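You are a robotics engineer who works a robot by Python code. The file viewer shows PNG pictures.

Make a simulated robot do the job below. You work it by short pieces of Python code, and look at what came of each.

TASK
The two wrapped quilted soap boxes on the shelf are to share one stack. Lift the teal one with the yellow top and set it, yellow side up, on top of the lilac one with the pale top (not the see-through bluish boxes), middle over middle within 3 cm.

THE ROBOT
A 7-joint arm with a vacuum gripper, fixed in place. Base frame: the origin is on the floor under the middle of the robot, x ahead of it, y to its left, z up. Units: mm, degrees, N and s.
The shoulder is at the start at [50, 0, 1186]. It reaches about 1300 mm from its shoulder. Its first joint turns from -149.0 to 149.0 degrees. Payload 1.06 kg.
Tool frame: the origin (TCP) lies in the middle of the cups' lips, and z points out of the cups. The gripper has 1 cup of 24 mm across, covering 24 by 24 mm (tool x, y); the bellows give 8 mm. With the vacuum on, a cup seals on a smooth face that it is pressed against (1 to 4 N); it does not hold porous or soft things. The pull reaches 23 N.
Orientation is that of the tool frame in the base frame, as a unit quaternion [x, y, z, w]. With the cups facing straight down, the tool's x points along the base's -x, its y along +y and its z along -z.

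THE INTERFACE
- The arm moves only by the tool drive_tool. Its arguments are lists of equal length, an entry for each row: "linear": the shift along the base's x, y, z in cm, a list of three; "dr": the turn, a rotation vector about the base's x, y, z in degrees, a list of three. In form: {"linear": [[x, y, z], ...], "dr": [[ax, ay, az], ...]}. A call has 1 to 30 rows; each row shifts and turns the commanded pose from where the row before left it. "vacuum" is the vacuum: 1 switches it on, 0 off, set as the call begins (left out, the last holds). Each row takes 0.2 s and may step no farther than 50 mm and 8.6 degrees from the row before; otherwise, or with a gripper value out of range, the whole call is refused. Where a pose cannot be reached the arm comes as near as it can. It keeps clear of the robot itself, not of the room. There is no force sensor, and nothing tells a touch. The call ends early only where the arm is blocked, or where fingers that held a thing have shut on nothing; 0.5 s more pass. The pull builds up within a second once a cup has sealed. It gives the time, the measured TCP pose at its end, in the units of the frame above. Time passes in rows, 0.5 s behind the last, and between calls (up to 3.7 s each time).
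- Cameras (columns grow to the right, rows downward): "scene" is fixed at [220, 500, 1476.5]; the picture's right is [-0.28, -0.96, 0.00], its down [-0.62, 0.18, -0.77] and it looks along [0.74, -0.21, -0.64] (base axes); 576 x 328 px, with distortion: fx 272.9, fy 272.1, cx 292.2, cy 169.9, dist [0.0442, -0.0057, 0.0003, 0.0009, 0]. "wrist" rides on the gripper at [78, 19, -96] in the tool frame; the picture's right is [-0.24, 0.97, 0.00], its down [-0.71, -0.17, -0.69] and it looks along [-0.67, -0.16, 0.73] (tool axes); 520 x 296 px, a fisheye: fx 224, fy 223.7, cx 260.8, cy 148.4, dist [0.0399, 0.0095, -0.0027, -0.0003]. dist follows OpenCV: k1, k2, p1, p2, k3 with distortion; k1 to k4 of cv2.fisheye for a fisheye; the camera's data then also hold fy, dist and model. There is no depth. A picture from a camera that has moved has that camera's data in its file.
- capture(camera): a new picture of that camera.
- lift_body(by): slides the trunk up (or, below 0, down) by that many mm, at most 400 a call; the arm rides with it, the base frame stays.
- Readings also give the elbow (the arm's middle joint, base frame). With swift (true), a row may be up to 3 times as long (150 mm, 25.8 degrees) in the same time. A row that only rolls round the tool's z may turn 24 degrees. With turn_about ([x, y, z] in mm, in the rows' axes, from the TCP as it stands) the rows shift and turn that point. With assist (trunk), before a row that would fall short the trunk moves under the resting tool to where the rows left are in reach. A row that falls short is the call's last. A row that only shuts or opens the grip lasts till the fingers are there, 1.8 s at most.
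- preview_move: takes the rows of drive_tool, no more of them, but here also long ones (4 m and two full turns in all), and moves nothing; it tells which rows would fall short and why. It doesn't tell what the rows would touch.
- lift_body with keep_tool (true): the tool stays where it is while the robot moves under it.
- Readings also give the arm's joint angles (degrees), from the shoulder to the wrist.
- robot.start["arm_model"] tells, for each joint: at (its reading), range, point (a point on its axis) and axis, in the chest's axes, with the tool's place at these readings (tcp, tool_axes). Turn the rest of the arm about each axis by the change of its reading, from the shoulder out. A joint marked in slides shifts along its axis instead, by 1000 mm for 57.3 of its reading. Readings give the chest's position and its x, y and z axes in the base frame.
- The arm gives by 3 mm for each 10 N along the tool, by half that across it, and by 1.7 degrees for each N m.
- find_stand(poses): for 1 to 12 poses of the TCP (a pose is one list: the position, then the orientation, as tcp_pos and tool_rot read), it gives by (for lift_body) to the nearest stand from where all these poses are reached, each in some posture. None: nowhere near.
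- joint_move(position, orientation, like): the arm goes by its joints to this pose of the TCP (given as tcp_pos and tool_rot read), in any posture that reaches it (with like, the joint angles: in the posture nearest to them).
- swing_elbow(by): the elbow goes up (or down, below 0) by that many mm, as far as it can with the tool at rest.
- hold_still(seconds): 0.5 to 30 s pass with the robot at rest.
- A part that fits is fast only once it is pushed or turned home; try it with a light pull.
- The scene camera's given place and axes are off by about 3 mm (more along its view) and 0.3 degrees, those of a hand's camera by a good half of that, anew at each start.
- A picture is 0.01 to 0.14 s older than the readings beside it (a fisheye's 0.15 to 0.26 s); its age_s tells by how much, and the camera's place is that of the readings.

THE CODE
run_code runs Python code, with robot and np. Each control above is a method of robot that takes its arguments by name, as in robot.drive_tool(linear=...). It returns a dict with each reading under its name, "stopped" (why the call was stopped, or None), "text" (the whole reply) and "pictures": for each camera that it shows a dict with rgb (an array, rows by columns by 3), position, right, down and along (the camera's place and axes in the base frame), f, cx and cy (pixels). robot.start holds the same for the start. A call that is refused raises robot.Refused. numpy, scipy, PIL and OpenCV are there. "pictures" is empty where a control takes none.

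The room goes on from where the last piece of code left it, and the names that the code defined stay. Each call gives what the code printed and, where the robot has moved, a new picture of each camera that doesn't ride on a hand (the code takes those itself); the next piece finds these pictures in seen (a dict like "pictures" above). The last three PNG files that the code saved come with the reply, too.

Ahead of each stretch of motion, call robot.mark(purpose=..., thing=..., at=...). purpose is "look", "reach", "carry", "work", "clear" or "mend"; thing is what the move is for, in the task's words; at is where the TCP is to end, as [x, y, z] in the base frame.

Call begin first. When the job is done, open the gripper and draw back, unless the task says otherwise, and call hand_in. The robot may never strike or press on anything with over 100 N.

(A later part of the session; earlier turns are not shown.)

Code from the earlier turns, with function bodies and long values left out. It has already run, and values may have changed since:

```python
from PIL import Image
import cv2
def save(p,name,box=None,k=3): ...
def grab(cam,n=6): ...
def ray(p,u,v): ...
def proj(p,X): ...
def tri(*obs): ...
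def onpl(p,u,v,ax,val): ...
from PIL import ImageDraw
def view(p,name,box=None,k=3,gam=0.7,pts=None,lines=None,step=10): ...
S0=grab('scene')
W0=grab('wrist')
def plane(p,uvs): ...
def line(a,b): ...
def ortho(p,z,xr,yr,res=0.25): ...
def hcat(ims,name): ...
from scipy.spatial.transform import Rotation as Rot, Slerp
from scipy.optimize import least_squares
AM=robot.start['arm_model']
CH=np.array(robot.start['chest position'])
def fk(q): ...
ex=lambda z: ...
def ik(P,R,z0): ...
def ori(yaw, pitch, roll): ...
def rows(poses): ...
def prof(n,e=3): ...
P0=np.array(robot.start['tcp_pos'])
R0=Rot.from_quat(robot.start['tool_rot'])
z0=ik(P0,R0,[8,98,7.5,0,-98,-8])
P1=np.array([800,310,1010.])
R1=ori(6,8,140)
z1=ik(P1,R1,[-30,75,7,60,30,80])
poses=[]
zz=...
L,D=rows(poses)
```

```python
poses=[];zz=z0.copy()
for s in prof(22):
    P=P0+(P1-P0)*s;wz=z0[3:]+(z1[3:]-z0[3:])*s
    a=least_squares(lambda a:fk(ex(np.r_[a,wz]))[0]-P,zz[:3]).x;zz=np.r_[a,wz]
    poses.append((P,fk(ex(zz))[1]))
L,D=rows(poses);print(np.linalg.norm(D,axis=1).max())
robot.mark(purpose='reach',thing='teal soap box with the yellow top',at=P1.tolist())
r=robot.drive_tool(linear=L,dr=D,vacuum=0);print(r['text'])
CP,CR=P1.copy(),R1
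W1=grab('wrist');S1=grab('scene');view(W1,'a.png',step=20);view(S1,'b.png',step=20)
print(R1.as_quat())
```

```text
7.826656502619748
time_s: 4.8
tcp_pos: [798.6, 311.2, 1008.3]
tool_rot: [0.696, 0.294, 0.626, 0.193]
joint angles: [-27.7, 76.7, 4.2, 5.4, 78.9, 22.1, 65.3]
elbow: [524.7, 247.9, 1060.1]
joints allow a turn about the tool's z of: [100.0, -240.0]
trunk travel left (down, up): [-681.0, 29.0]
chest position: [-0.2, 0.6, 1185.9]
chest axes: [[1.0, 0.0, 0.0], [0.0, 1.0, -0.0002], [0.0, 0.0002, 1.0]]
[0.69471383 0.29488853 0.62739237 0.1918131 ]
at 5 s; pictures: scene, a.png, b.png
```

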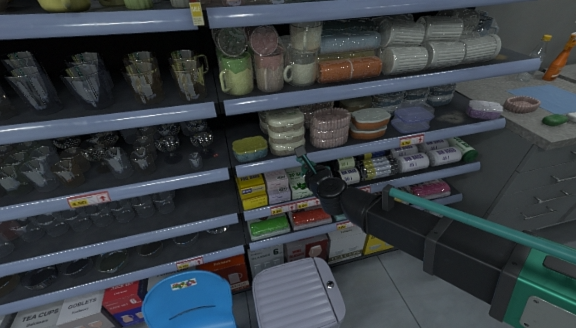

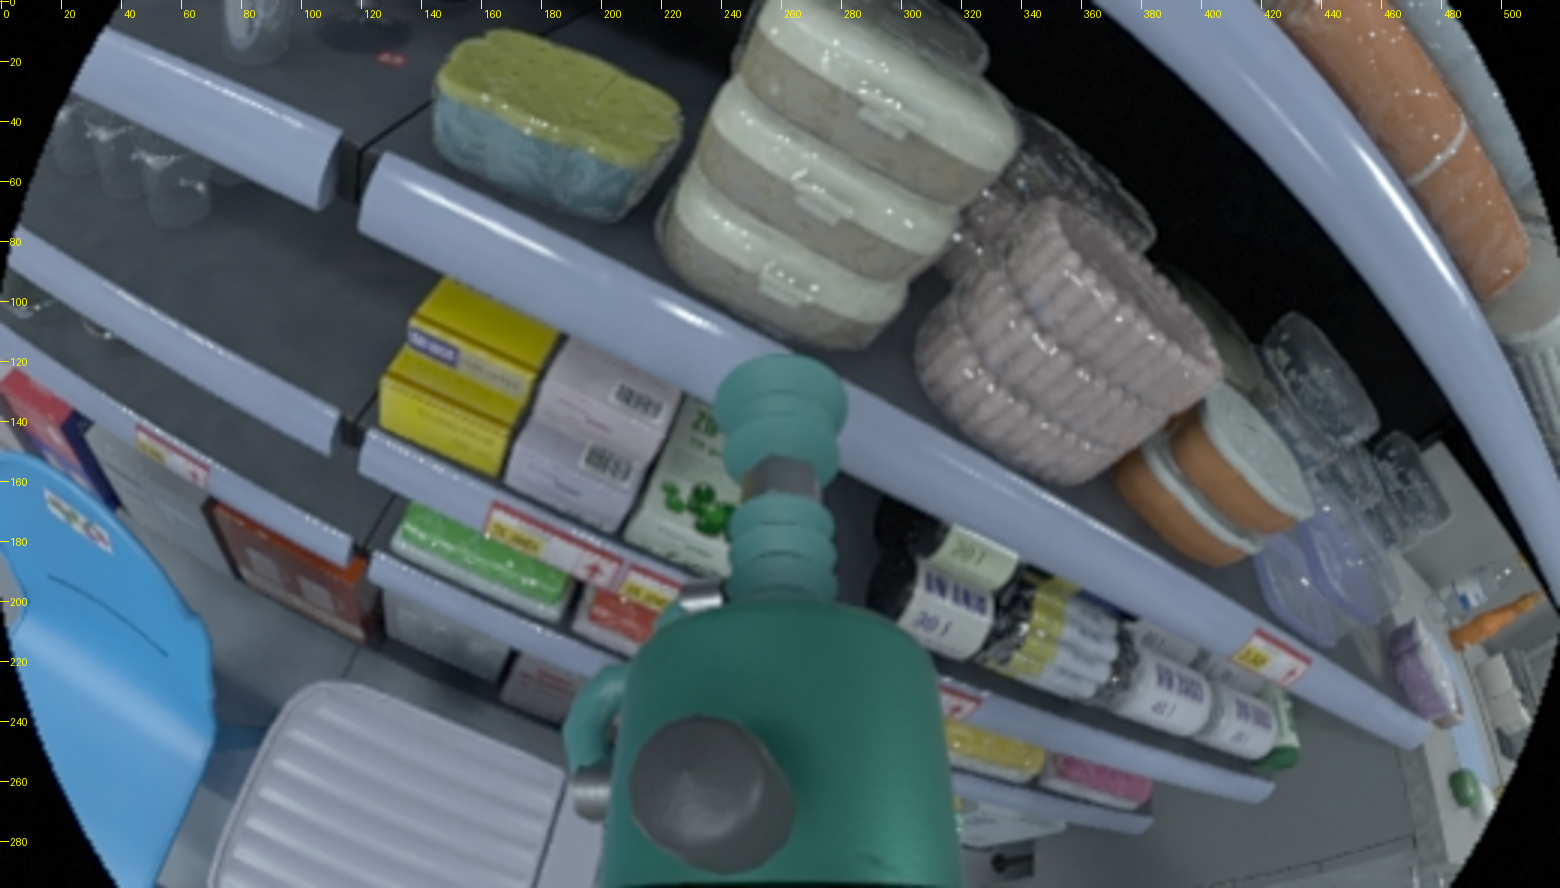

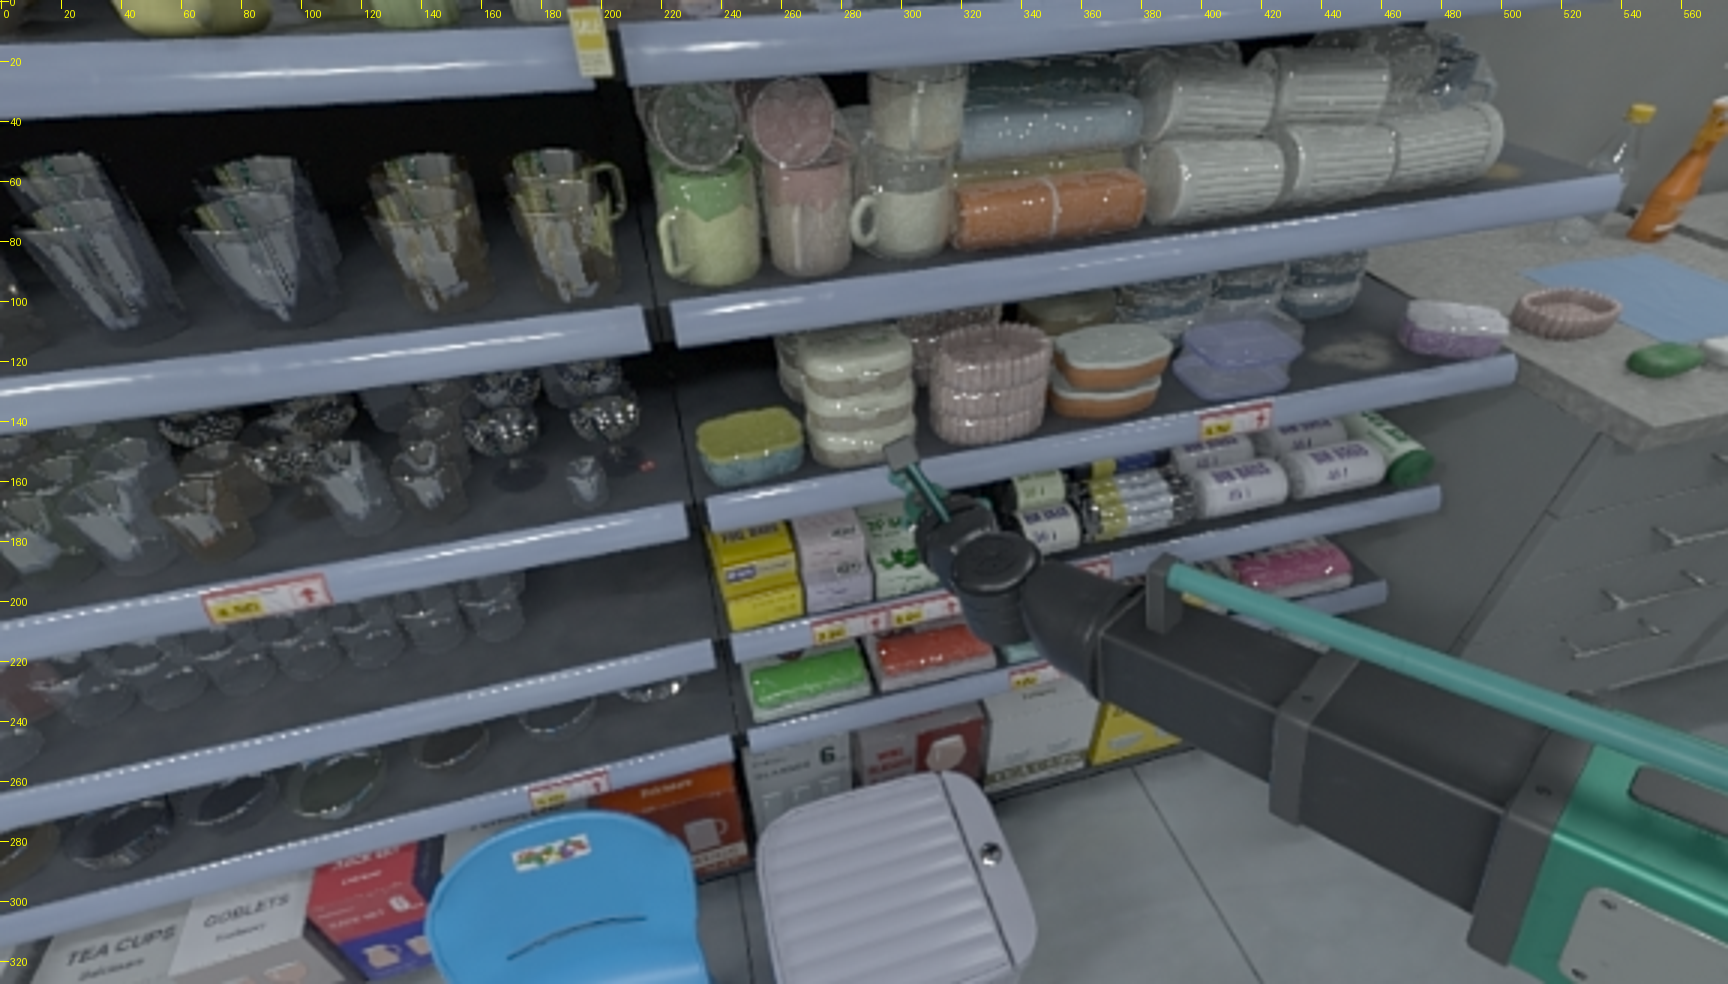

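```python
print({k:v for k,v in W1.items() if k!='rgb'})
view(W1,'a.png',(95,0,245,110),9);view(W1,'b.png',(390,160,520,280),9);view(S1,'c.png',(440,25,576,140),9)
```

```text
{'position': array([ 711.2,  338.5, 1092.7]), 'right': array([ 0.1526, -0.885 ,  0.4399]), 'down': array([-0.7346, -0.3993, -0.5485]), 'along': array([ 0.6611, -0.2395, -0.711 ]), 'f': 224.0, 'cx': 260.8, 'cy': 148.4, 'fy': 223.7, 'dist': array([ 0.0399,  0.0095, -0.0027, -0.0003]), 'model': 'fisheye', 'age_s': 0.245}
at 5 s; pictures: a.png, b.png, c.png
```

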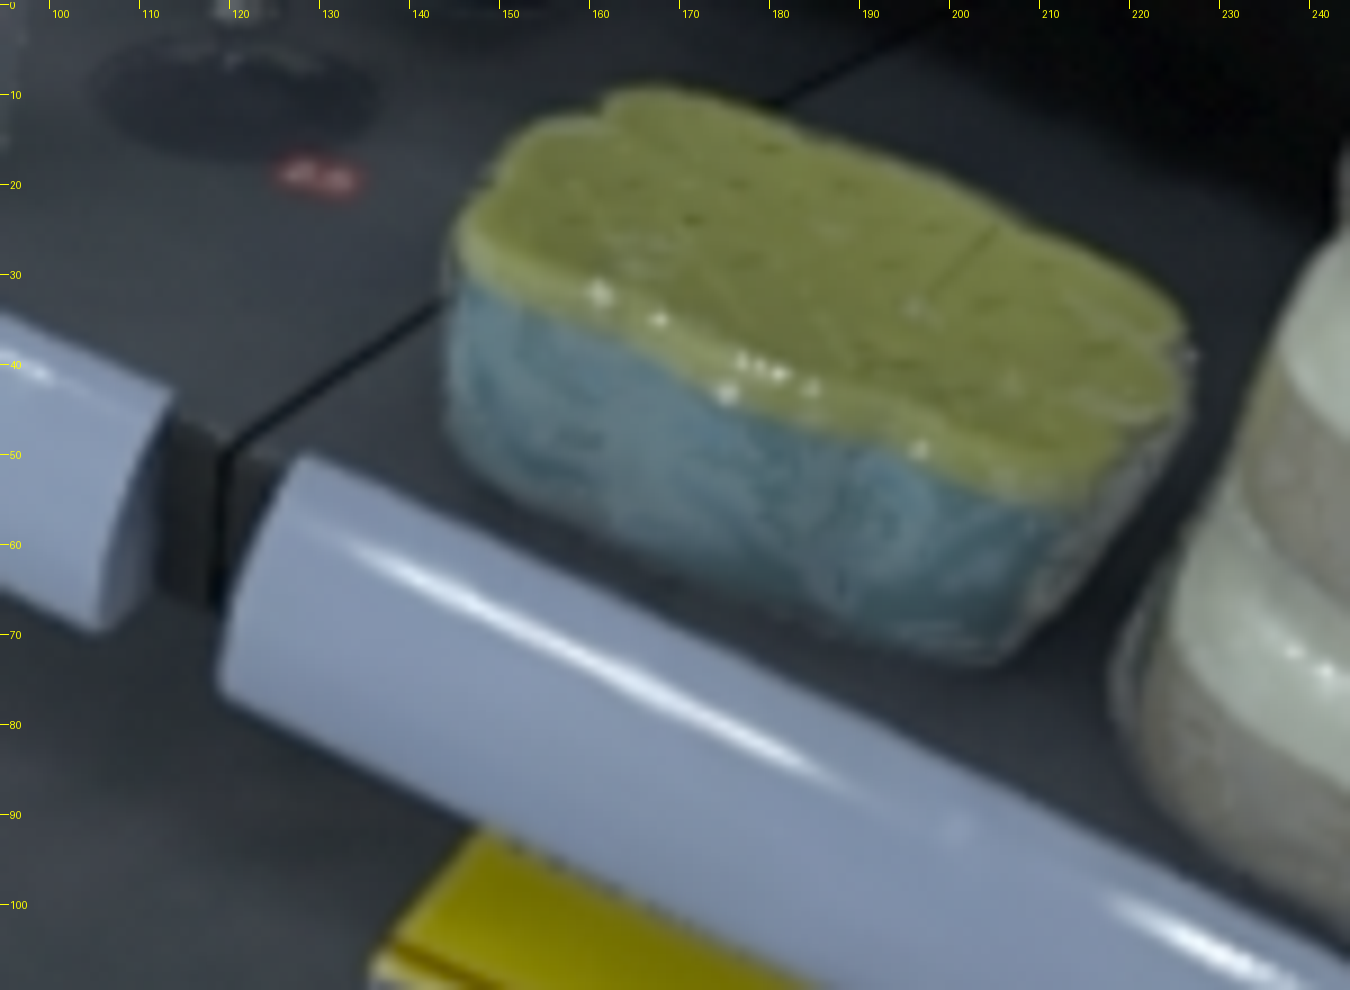

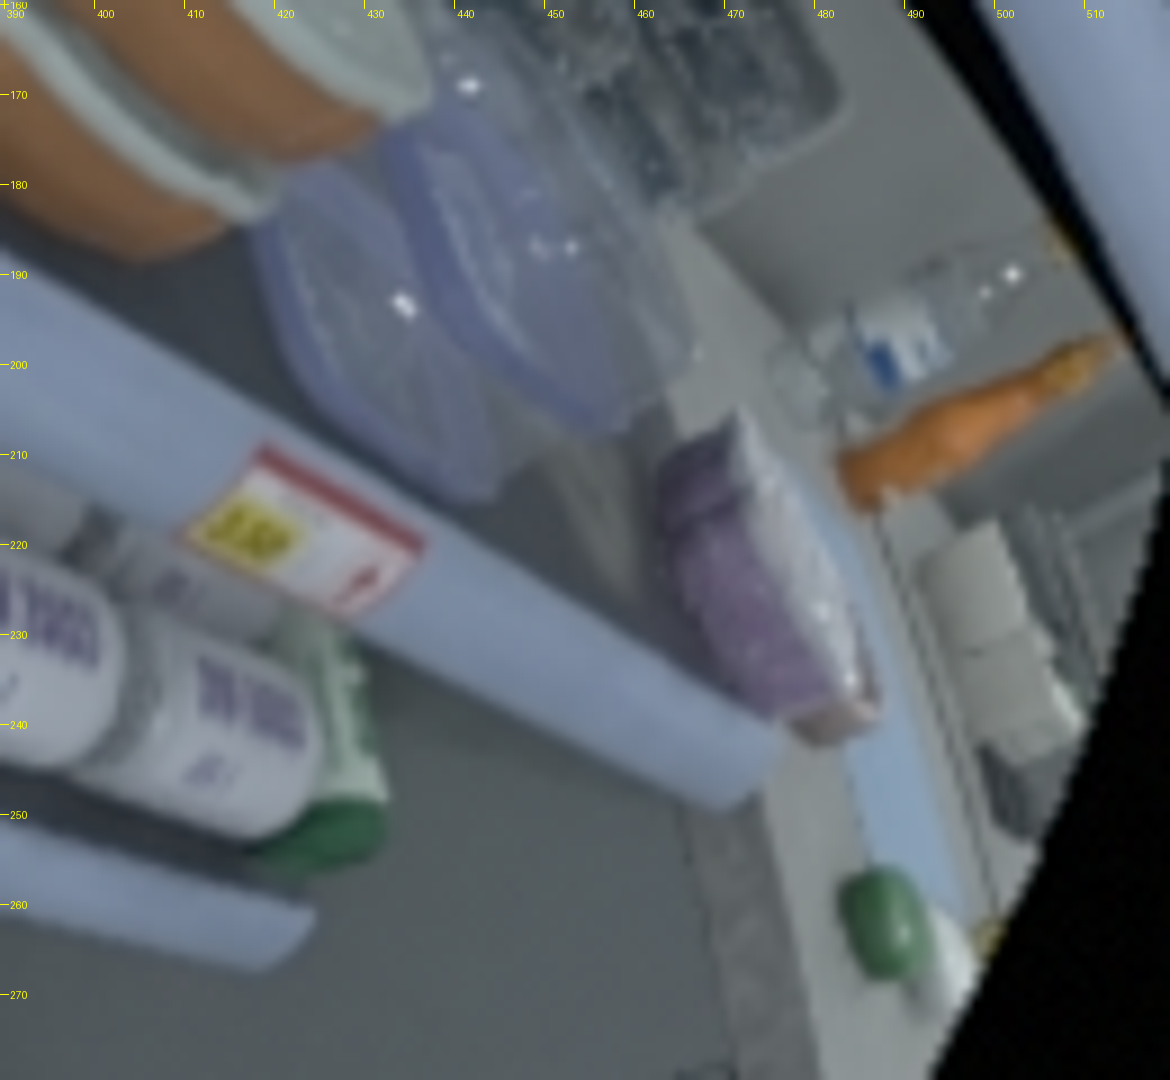

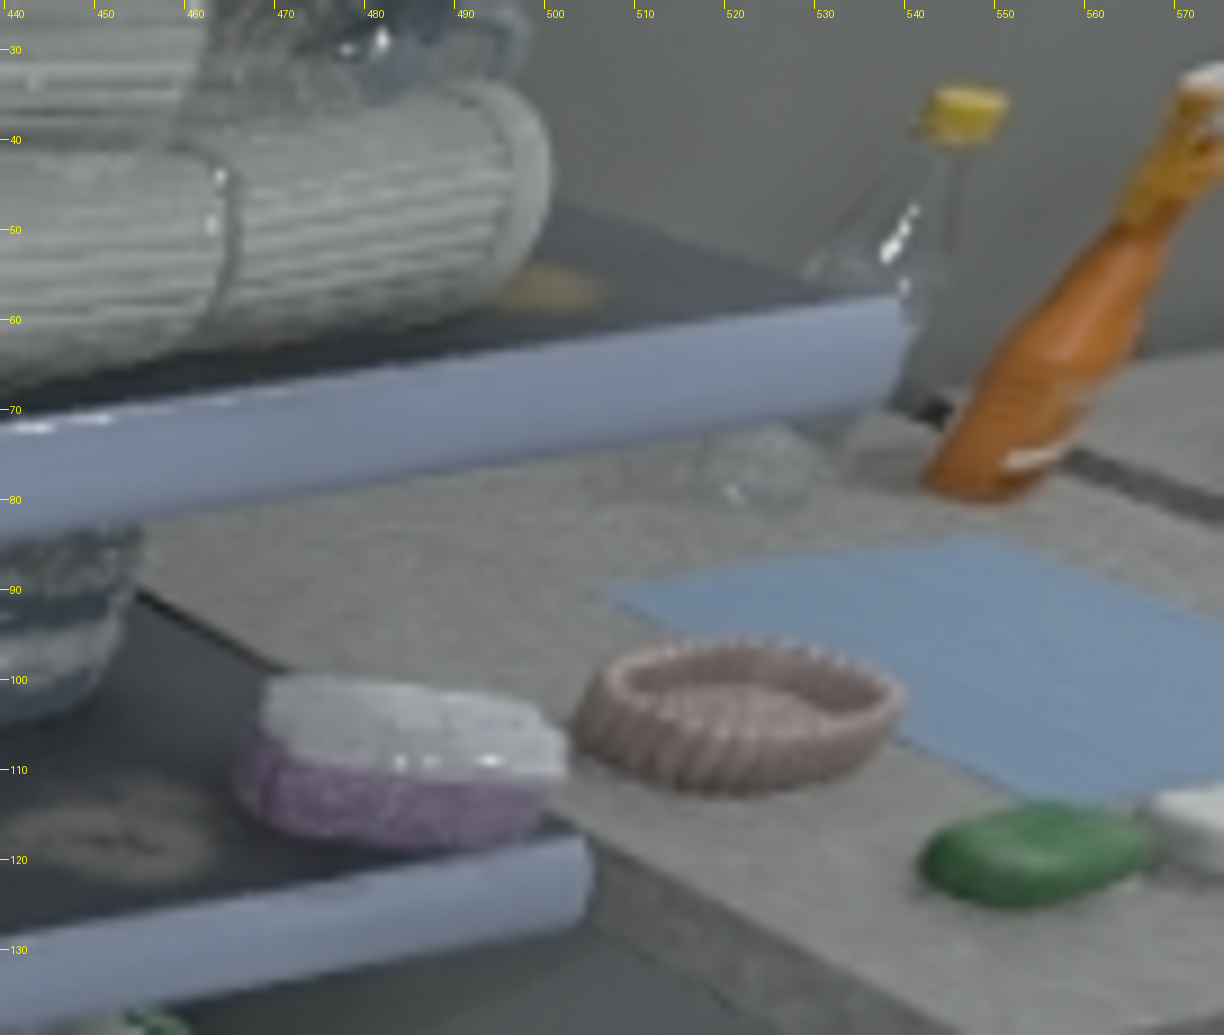

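```python
PICS={'S':S1,'W0':W0,'W1':W1}
OBS={
'railL_top':{'S':(234.5,165.3),'W1':(128,49.7)},
'railL_bot':{'S':(236.5,177),'W1':(118.4,76)},
'rail2R_top':{'S':(227,166.5),'W1':(113.7,42.7)},
'rail2R_bot':{'S':(229,178.7),'W1':(105.3,70.2)},
'redspot':{'S':(215.2,154.8),'W1':(130,19.2)},
'railR_top':{'S':(504.2,117.3),'W0':(87.3,176.3),'W1':(476.5,240.5)},
'railR_bot':{'S':(504.3,126.5),'W0':(88.5,160.3),'W1':(469.5,250)},
'tagTR':{'S':(423.6,133.5),'W0':(215.5,147.3),'W1':(437,219.7)},
'tagTL':{'S':(399.3,138),'W1':(418.5,208.3)},
'upR_top':{'S':(539.3,57.2),'W0':(43,259.5)},
'upR_bot':{'S':(538.3,69.5),'W0':(44,241.3)},
'soapgreen':{'S':(554.3,119.3),'W0':(42.3,166.5),'W1':(487.7,262)},
'cloth':{'S':(505,90.3),'W0':(91.5,219)},
'stain':{'S':(452.5,117.8),'W0':(152.5,181.5)},
'lowR':{'S':(479,161.5),'W0':(121.5,122.5),'W1':(424.5,260.5)},
'low2R':{'S':(461,193),'W0':(146,90),'W1':(384,272.5)},
'lowL_top':{'S':(243.5,211.5),'W0':(469.5,55.5),'W1':(123,142.3)},
}
def adj(p,dp,dr):
    q=dict(p);B=np.stack([p['right'],p['down'],p['along']],1);u,_,vt=np.linalg.svd(B);B=u@vt
    q['position']=p['position']+B@dp;B=B@Rot.from_rotvec(np.radians(dr)).as_matrix()
    q['right'],q['down'],q['along']=B.T;return q
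def BA(verbose=True):
    names=list(OBS);ks=list(PICS)
    X0=np.array([tri(*[(PICS[k],*uv) for k,uv in OBS[n].items()])[0] for n in names])
    nc=6*(len(ks)+1)
    def cams(x):
        c=x[:nc].reshape(-1,6);return {k:adj(PICS[k],*( (c[i]+(c[-1] if k!='S' else 0)).reshape(2,3))) for i,k in enumerate(ks)}
    def f(x):
        C=cams(x);X=x[nc:].reshape(-1,3);c=x[:nc].reshape(-1,6);r=[]
        for n,P in zip(names,X):
            for k,uv in OBS[n].items(): r+=list((proj(C[k],P)[0]-uv)/0.5)
        for i,k in enumerate(ks): r+=list(c[i]/([3,3,4,.3,.3,.3] if k=='S' else [.7,.7,.7,.15,.15,.15]))
        r+=list(c[-1]/[1.7,1.7,2.2,.17,.17,.17])
        r+=list((proj(C['S'],[775.7,-107.6,1098.1])[0]-[445.6,111.2])/0.7)
        g=dict(zip(names,X));r+=[(g['railL_top'][2]-g['railR_top'][2])/1.5]
        return np.array(r)
    s=least_squares(f,np.r_[np.zeros(nc),X0.ravel()],loss='soft_l1');C=cams(s.x);X=s.x[nc:].reshape(-1,3)
    if verbose:
        print(s.x[:nc].reshape(-1,6).round(2))
        for n,P in zip(names,X): print(n,P.round(1),{k:(proj(C[k],P)[0]-uv).round(1).tolist() for k,uv in OBS[n].items()})
    return C,dict(zip(names,X)),s.x[:nc].reshape(-1,6)
C,G,cor=BA()
hcat([ortho(C['S'],985,(880,1040),(350,510)),ortho(C['W1'],985,(880,1040),(350,510))],'a.png')
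hcat([ortho(C['S'],985,(880,1040),(-550,-390)),ortho(C['W0'],985,(880,1040),(-550,-390))],'b.png')
```

```text
[[-0.95  0.83 -2.04 -0.42 -0.27  0.13]
 [-0.05  0.09 -0.05  0.03 -0.05  0.07]
 [ 0.22 -0.01 -0.04  0.05  0.38 -1.66]
 [ 1.12  0.51 -0.96  0.12  0.16 -0.15]]
railL_top [957.1 495.1 894. ] {'S': [-0.2, 0.1], 'W1': [0.1, 0.1]}
railL_bot [937.  495.  858.1] {'S': [0.0, 0.1], 'W1': [0.0, -0.1]}
rail2R_top [953.5 519.2 897.7] {'S': [-0.0, -0.0], 'W1': [-0.0, 0.0]}
rail2R_bot [937.2 520.4 856.7] {'S': [0.0, 0.1], 'W1': [0.0, -0.0]}
redspot [1039.9  552.8  890.9] {'S': [0.0, 0.0], 'W1': [0.0, -0.0]}
railR_top [ 960.3 -615.6  893.6] {'S': [-0.4, -0.4], 'W0': [-0.2, -0.0], 'W1': [0.1, 0.2]}
railR_bot [ 936.4 -612.3  859.2] {'S': [-0.4, 0.7], 'W0': [-0.4, 0.2], 'W1': [0.1, -0.1]}
tagTR [ 948.7 -232.7  891.3] {'S': [-0.3, 0.2], 'W0': [-0.1, 0.1], 'W1': [0.1, 0.0]}
tagTL [ 949.8 -129.7  891.1] {'S': [-0.0, -0.1], 'W1': [-0.0, 0.1]}
upR_top [ 950.1 -604.4 1134.1] {'S': [0.1, 0.2], 'W0': [0.1, 0.1]}
upR_bot [ 938.4 -613.2 1096.7] {'S': [-0.1, -0.4], 'W0': [-0.0, -0.2]}
soapgreen [ 903.  -812.6  878.3] {'S': [0.1, 0.3], 'W0': [0.2, 0.2], 'W1': [0.2, 0.1]}
cloth [1200.3 -881.5  871.4] {'S': [-0.0, -0.2], 'W0': [0.0, -0.2]}
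stain [1020.5 -427.6  887.2] {'S': [0.6, 0.4], 'W0': [0.3, 0.2]}
lowR [ 959.5 -619.1  660.1] {'S': [0.2, -0.3], 'W0': [0.1, -0.3], 'W1': [-0.1, -0.3]}
low2R [ 956.1 -614.3  451.6] {'S': [0.1, 0.2], 'W0': [0.0, -0.2], 'W1': [0.2, -0.6]}
lowL_top [949.8 492.7 668.4] {'S': [-0.1, -0.3], 'W0': [-0.0, 0.1], 'W1': [-0.1, 0.2]}
at 5 s; pictures: a.png, b.png
```

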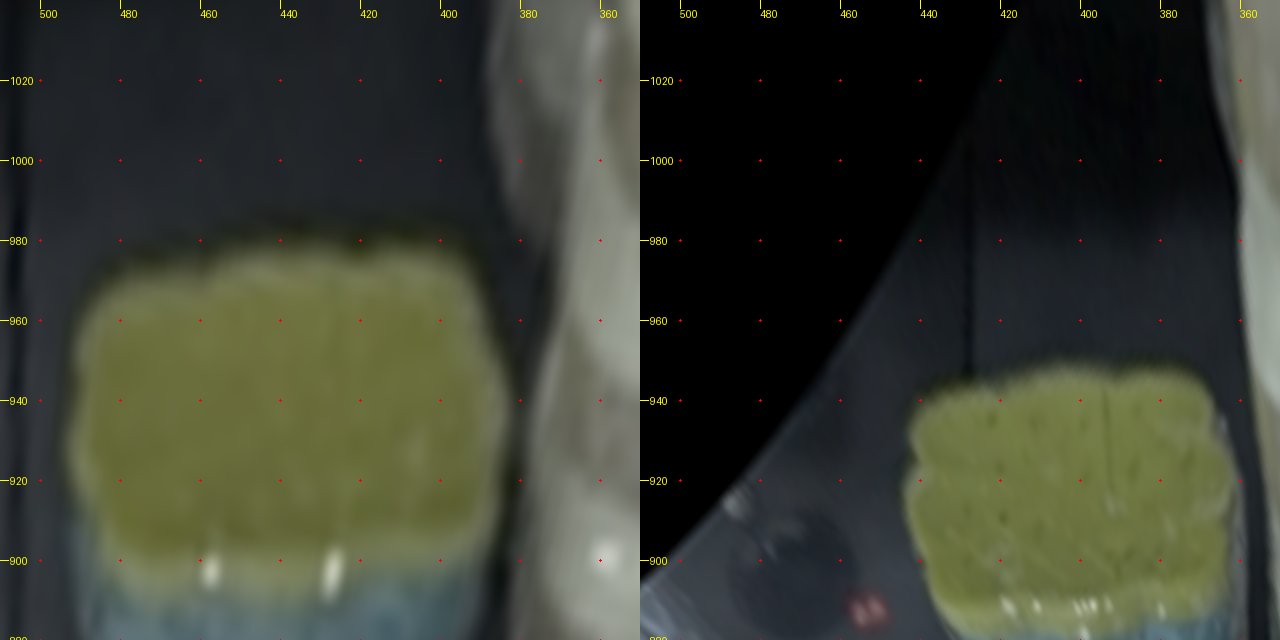

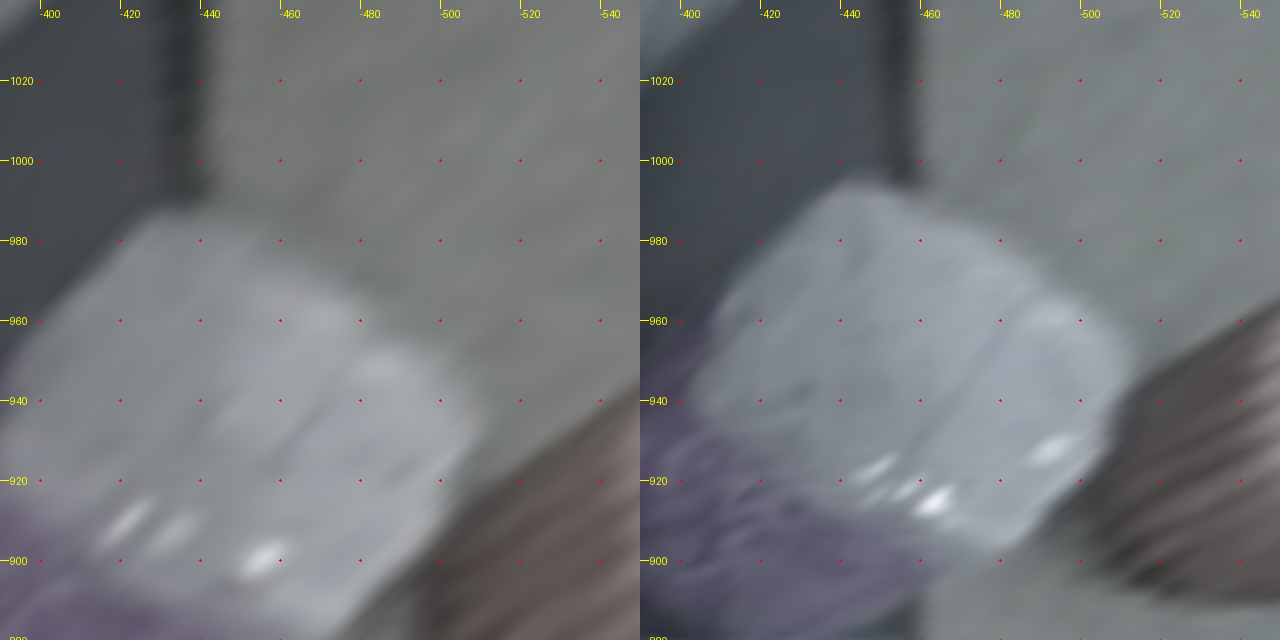

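```python
r=robot.capture(camera='wrist');print(r['text'])
W1b=grab('wrist');print({k:v for k,v in W1b.items() if k!='rgb'})
g=lambda p:np.float32(np.mean(p['rgb'],2))
for bx in [(100,0,240,110),(400,160,500,270),(20,150,180,280)]:
    print(cv2.phaseCorrelate(g(W1)[bx[1]:bx[3],bx[0]:bx[2]].copy(),g(W1b)[bx[1]:bx[3],bx[0]:bx[2]].copy()))
for p,P,R in ((W0,P0,R0),(W1b,P1,R1)):
    print(R.inv().apply([p['position']-P,p['right'],p['down'],p['along']]).round(3))
for n in OBS: print(n,tri(*[(PICS[k],*uv) for k,uv in OBS[n].items()]))
```

```text
taken
{'position': array([ 711.2,  338.5, 1092.7]), 'right': array([ 0.1526, -0.885 ,  0.4399]), 'down': array([-0.7346, -0.3993, -0.5485]), 'along': array([ 0.6611, -0.2395, -0.711 ]), 'f': 224.0, 'cx': 260.8, 'cy': 148.4, 'fy': 223.7, 'dist': array([ 0.0399,  0.0095, -0.0027, -0.0003]), 'model': 'fisheye', 'age_s': 0.245}
((0.0017665253069907294, 0.008344478461651761), 0.9968331162576323)
((-0.003233277224445885, -0.0002977288890022578), 0.9991208890676498)
((-0.001388555307599404, 0.5004892449196063), 0.9970231651376795)
[[ 79.188  21.    -93.942]
 [ -0.235   0.972   0.   ]
 [ -0.707  -0.171  -0.686]
 [ -0.666  -0.161   0.728]]
[[ 7.7823e+01  1.6184e+01 -9.6014e+01]
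 [-2.3600e-01  9.7200e-01 -3.0000e-03]
 [-7.0400e-01 -1.7300e-01 -6.8800e-01]
 [-6.6900e-01 -1.6100e-01  7.2500e-01]]
railL_top (array([946.6, 487.7, 909.5]), [0.4, 0.4])
railL_bot (array([926.5, 488.3, 875.9]), [0.3, 0.3])
rail2R_top (array([945.7, 512. , 911.2]), [0.1, 0.1])
rail2R_bot (array([928.3, 513.1, 873.5]), [0.7, 0.7])
redspot (array([1032.2,  544.9,  903.7]), [0.0, 0.0])
railR_top (array([ 965.1, -640. ,  878.6]), [17.7, 6.5, 23.1])
railR_bot (array([ 938.9, -631.2,  846.4]), [21.4, 5.3, 25.1])
tagTR (array([ 950. , -239.2,  885.5]), [14.3, 3.9, 15.8])
tagTL (array([ 956.9, -144.4,  880.3]), [12.1, 12.1])
upR_top (array([ 971.2, -644.6, 1132.4]), [4.6, 4.6])
upR_bot (array([ 956.1, -649.9, 1093.5]), [3.7, 3.7])
soapgreen (array([ 904.2, -838.8,  862.8]), [22.9, 6.2, 29.1])
cloth (array([1228.8, -928.8,  861.3]), [6.3, 6.3])
stain (array([ 973.7, -377. ,  933.4]), [2.9, 2.9])
lowR (array([ 961.3, -634.1,  644.5]), [19.6, 6.4, 25.5])
low2R (array([ 955.9, -621.9,  438.2]), [23.4, 6.6, 29.5])
lowL_top (array([950.6, 489.5, 675.4]), [5.5, 5.2, 9.5])
at 5 s; pictures: none, as the robot has not moved
```

```python
r=robot.hold_still(seconds=0.5);print(r['text'])
W1b=grab('wrist');print({k:v for k,v in W1b.items() if k!='rgb'})
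for bx in [(100,0,240,110),(400,160,500,270),(20,150,180,280)]:
    print(cv2.phaseCorrelate(g(W1)[bx[1]:bx[3],bx[0]:bx[2]].copy(),g(W1b)[bx[1]:bx[3],bx[0]:bx[2]].copy()))
def track(pa,pb,uvs,win=15):
    a=np.uint8(np.clip(g(pa)*1.4,0,255));b=np.uint8(np.clip(g(pb)*1.4,0,255))
    q,st,e=cv2.calcOpticalFlowPyrLK(a,b,np.float32(uvs).reshape(-1,1,2),None,winSize=(win,win),maxLevel=2);return q.reshape(-1,2)
ns=[n for n in OBS if 'W1' in OBS[n]];old=np.array([OBS[n]['W1'] for n in ns]);new=track(W1,W1b,old)
for n,a,b in zip(ns,old,new):print(n,a,(b-a).round(1))
view(W1b,'a.png',step=20)
```

```text
time_s: 5.3
tcp_pos: [798.6, 310.7, 1008.4]
tool_rot: [0.696, 0.295, 0.626, 0.193]
joint angles: [-27.6, 76.7, 4.2, 5.4, 78.9, 22.0, 65.2]
elbow: [521.5, 246.0, 1060.6]
trunk travel left (down, up): [-681.0, 29.0]
chest position: [-0.1, 0.5, 1185.9]
chest axes: [[1.0, 0.0, 0.0], [0.0, 1.0, -0.0001], [0.0, 0.0001, 1.0]]
{'position': array([ 711.2,  338.1, 1092.7]), 'right': array([ 0.1538, -0.884 ,  0.4413]), 'down': array([-0.7341, -0.4012, -0.5479]), 'along': array([ 0.6614, -0.2397, -0.7107]), 'f': 224.0, 'cx': 260.8, 'cy': 148.4, 'fy': 223.7, 'dist': array([ 0.0399,  0.0095, -0.0027, -0.0003]), 'model': 'fisheye', 'age_s': 0.257}
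((0.15160622483146824, -0.06530739756829718), 0.3377465981024283)
((5.546468010416973, -5.754934642580594), 0.6519870069026947)
((0.027392630516388294, 0.5091838970557347), 0.36910199642181396)
railL_top [128.   49.7] [2.4 3.9]
railL_bot [118.4  76. ] [2.9 4. ]
rail2R_top [113.7  42.7] [2.  4.7]
rail2R_bot [105.3  70.2] [2.4 4.7]
redspot [130.   19.2] [0.6 3.7]
railR_top [476.5 240.5] [ 5.9 -6.7]
railR_bot [469.5 250. ] [ 6.2 -6.5]
tagTR [437.  219.7] [ 5.7 -5.5]
tagTL [418.5 208.3] [ 5.6 -5.1]
soapgreen [487.7 262. ] [ 6.5 -6.9]
lowR [424.5 260.5] [ 6.3 -5.4]
low2R [384.  272.5] [ 6.8 -4.5]
lowL_top [123.  142.3] [4.8 3.3]
at 5 s; pictures: scene, a.png
```

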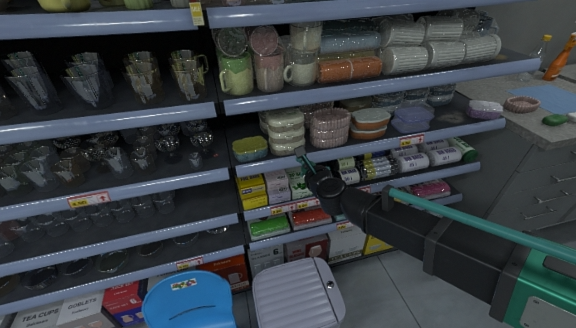

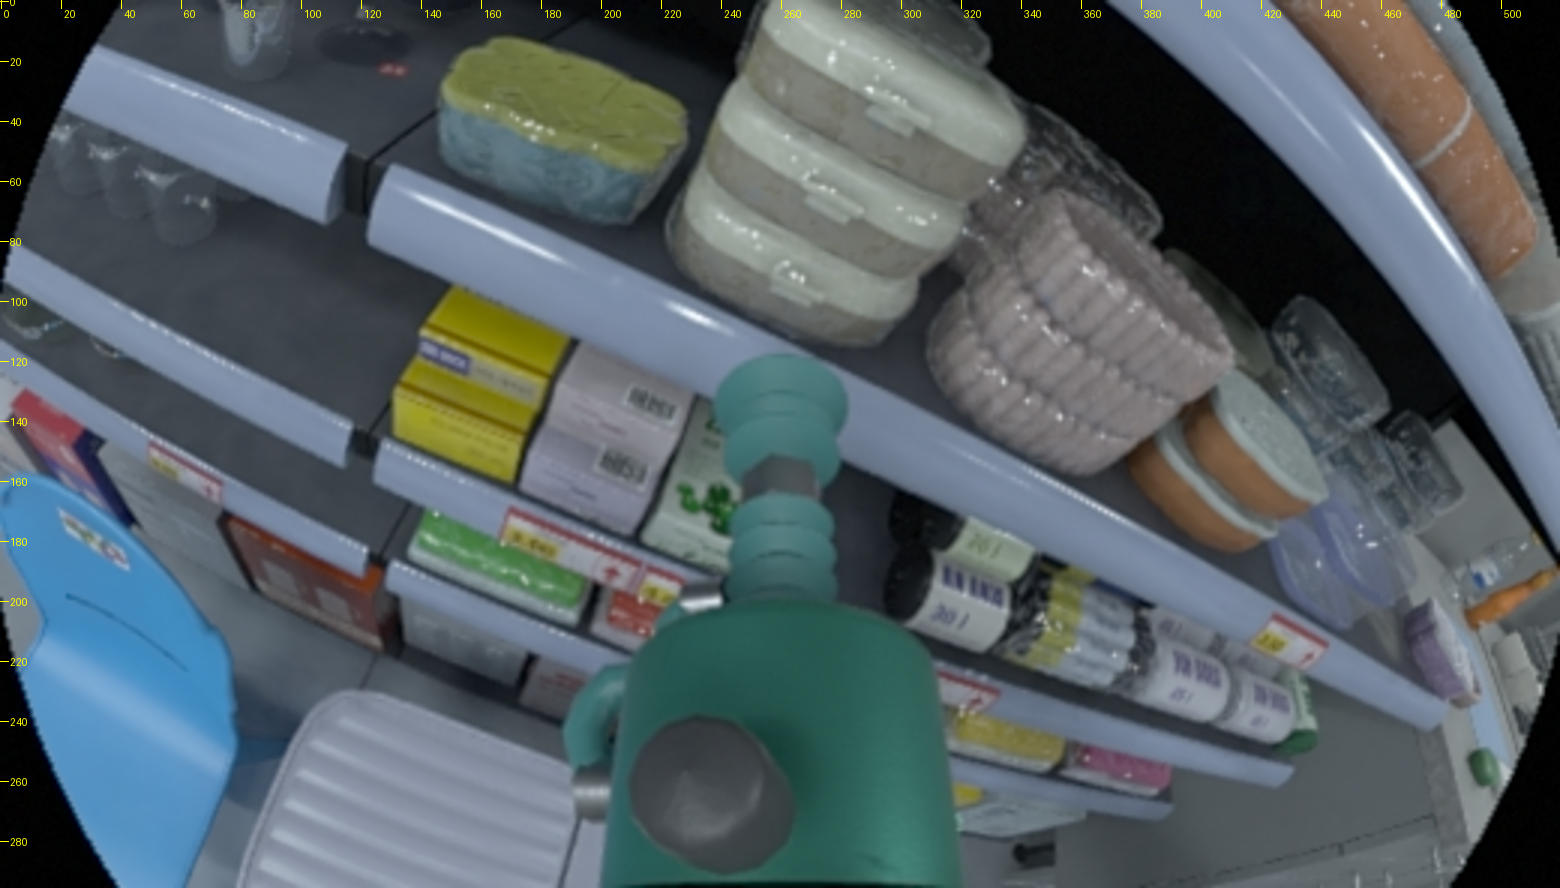

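```python
for n,b in zip(ns,new):OBS[n]['W1']=tuple(map(float,b))
PICS['W1']=W1b
C,G,cor=BA()
hcat([ortho(C['S'],940,(930,1090),(350,510)),ortho(C['W1'],940,(930,1090),(350,510))],'a.png')
hcat([ortho(C['S'],940,(920,1080),(-620,-460)),ortho(C['W0'],940,(920,1080),(-620,-460))],'b.png')
```

```text
[[-0.56  1.27  1.36 -0.31 -0.11  0.11]
 [-0.04  0.16 -0.   -0.01 -0.04 -0.03]
 [ 0.02 -0.02 -0.09  0.02  0.01  0.01]
 [-0.08  0.89 -0.97  0.01 -0.04 -0.02]]
railL_top [956.7 490.5 895.2] {'S': [0.0, 0.0], 'W1': [0.0, -0.0]}
railL_bot [937.2 491.1 858.9] {'S': [0.0, 0.1], 'W1': [0.0, -0.0]}
rail2R_top [954.1 515.2 897.4] {'S': [0.0, 0.1], 'W1': [0.0, -0.0]}
rail2R_bot [936.9 516.3 857.4] {'S': [0.1, 0.2], 'W1': [0.0, -0.1]}
redspot [1039.4  548.4  892. ] {'S': [-0.0, -0.0], 'W1': [-0.0, 0.0]}
railR_top [ 960.3 -619.3  895.2] {'S': [-0.2, -0.3], 'W0': [-0.2, -0.0], 'W1': [-0.2, 0.2]}
railR_bot [ 935.5 -613.5  862.2] {'S': [-0.4, 0.6], 'W0': [-0.4, 0.2], 'W1': [0.1, 0.0]}
tagTR [ 947.9 -234.8  893.6] {'S': [-0.2, 0.1], 'W0': [-0.1, -0.0], 'W1': [0.1, -0.1]}
tagTL [ 948.6 -131.   893.7] {'S': [-0.0, -0.2], 'W1': [-0.0, 0.1]}
upR_top [ 947.6 -603.6 1136.5] {'S': [0.1, 0.3], 'W0': [0.1, 0.2]}
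upR_bot [ 936.  -612.3 1099.3] {'S': [-0.1, -0.4], 'W0': [-0.0, -0.2]}
soapgreen [ 901.4 -812.7  881.9] {'S': [0.1, 0.2], 'W0': [0.2, 0.2], 'W1': [0.2, 0.2]}
cloth [1193.3 -875.7  878.3] {'S': [-0.0, -0.2], 'W0': [0.0, -0.2]}
stain [1020.7 -430.7  888.7] {'S': [0.6, 0.4], 'W0': [0.3, 0.2]}
lowR [ 959.7 -622.4  662.4] {'S': [0.2, -0.3], 'W0': [0.1, -0.3], 'W1': [-0.1, -0.2]}
low2R [ 956.4 -617.4  454.8] {'S': [0.0, 0.1], 'W0': [-0.0, -0.1], 'W1': [0.1, -0.3]}
lowL_top [951.9 488.1 668.9] {'S': [-0.1, -0.4], 'W0': [-0.1, 0.1], 'W1': [-0.1, 0.2]}
at 5 s; pictures: a.png, b.png
```

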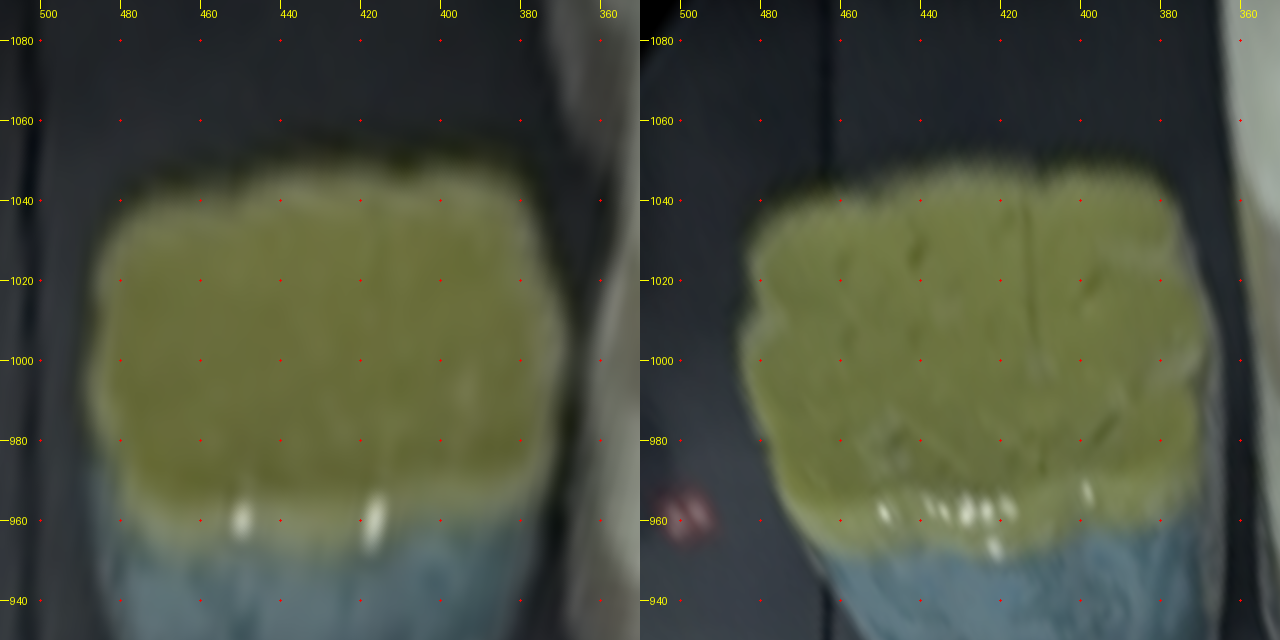

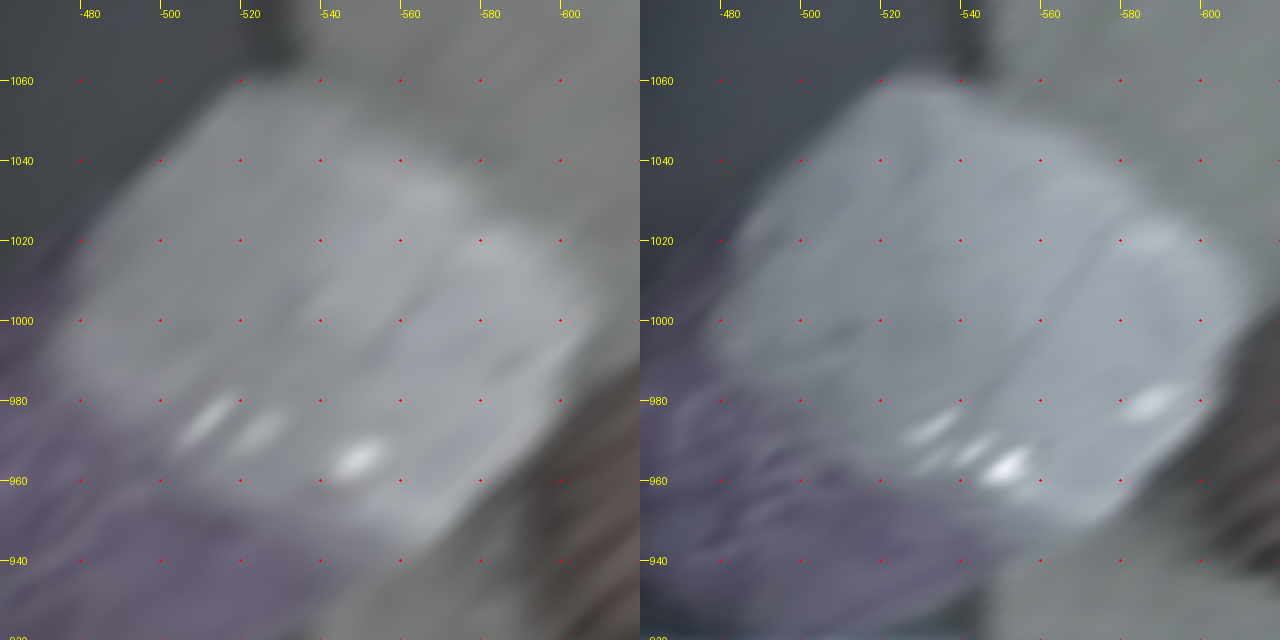

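```python
def go(P,R=None,n=None,vac=None,via=None,e=2,settle=2):
    global CP,CR
    P=np.array(P,float);R=CR if R is None else R
    sl=Slerp([0,1],Rot.concatenate([CR,R]))
    cp=[CP]+[np.array(v,float) for v in (via or [])]+[P]
    def bez(s):
        q=list(cp)
        while len(q)>1:q=[a*(1-s)+b*s for a,b in zip(q[:-1],q[1:])]
        return q[0]
    poses=[(bez(s),sl(min(1,s))) for s in prof(n,e)]
    L,D=rows(poses);L+=[[0,0,0]]*settle;D+=[[0,0,0]]*settle
    kw={} if vac is None else {'vacuum':vac}
    r=robot.drive_tool(linear=L,dr=D,**kw);print(r['text']);CP,CR=P,R;return r
P2=[925,418.5,919]
robot.mark(purpose='reach',thing='teal soap box with the yellow top',at=P2)
r=go(P2,ori(6,0,140),n=8,via=[[840,410,925]])
W2=grab('wrist');view(W2,'a.png',step=20);view(W2,'b.png',(130,0,390,170),5)
```

```text
time_s: 7.4
tcp_pos: [924.3, 420.4, 916.4]
tool_rot: [0.654, 0.275, 0.674, 0.206]
joint angles: [-30.4, 71.3, 9.6, 10.7, 55.6, 30.5, 88.8]
elbow: [648.0, 352.8, 949.5]
joints allow a turn about the tool's z of: [80.0, -260.0]
trunk travel left (down, up): [-681.0, 29.0]
chest position: [-0.1, 0.6, 1185.9]
chest axes: [[1.0, 0.0, 0.0], [0.0, 1.0, -0.0001], [0.0, 0.0001, 1.0]]
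at 7 s; pictures: scene, a.png, b.png
```

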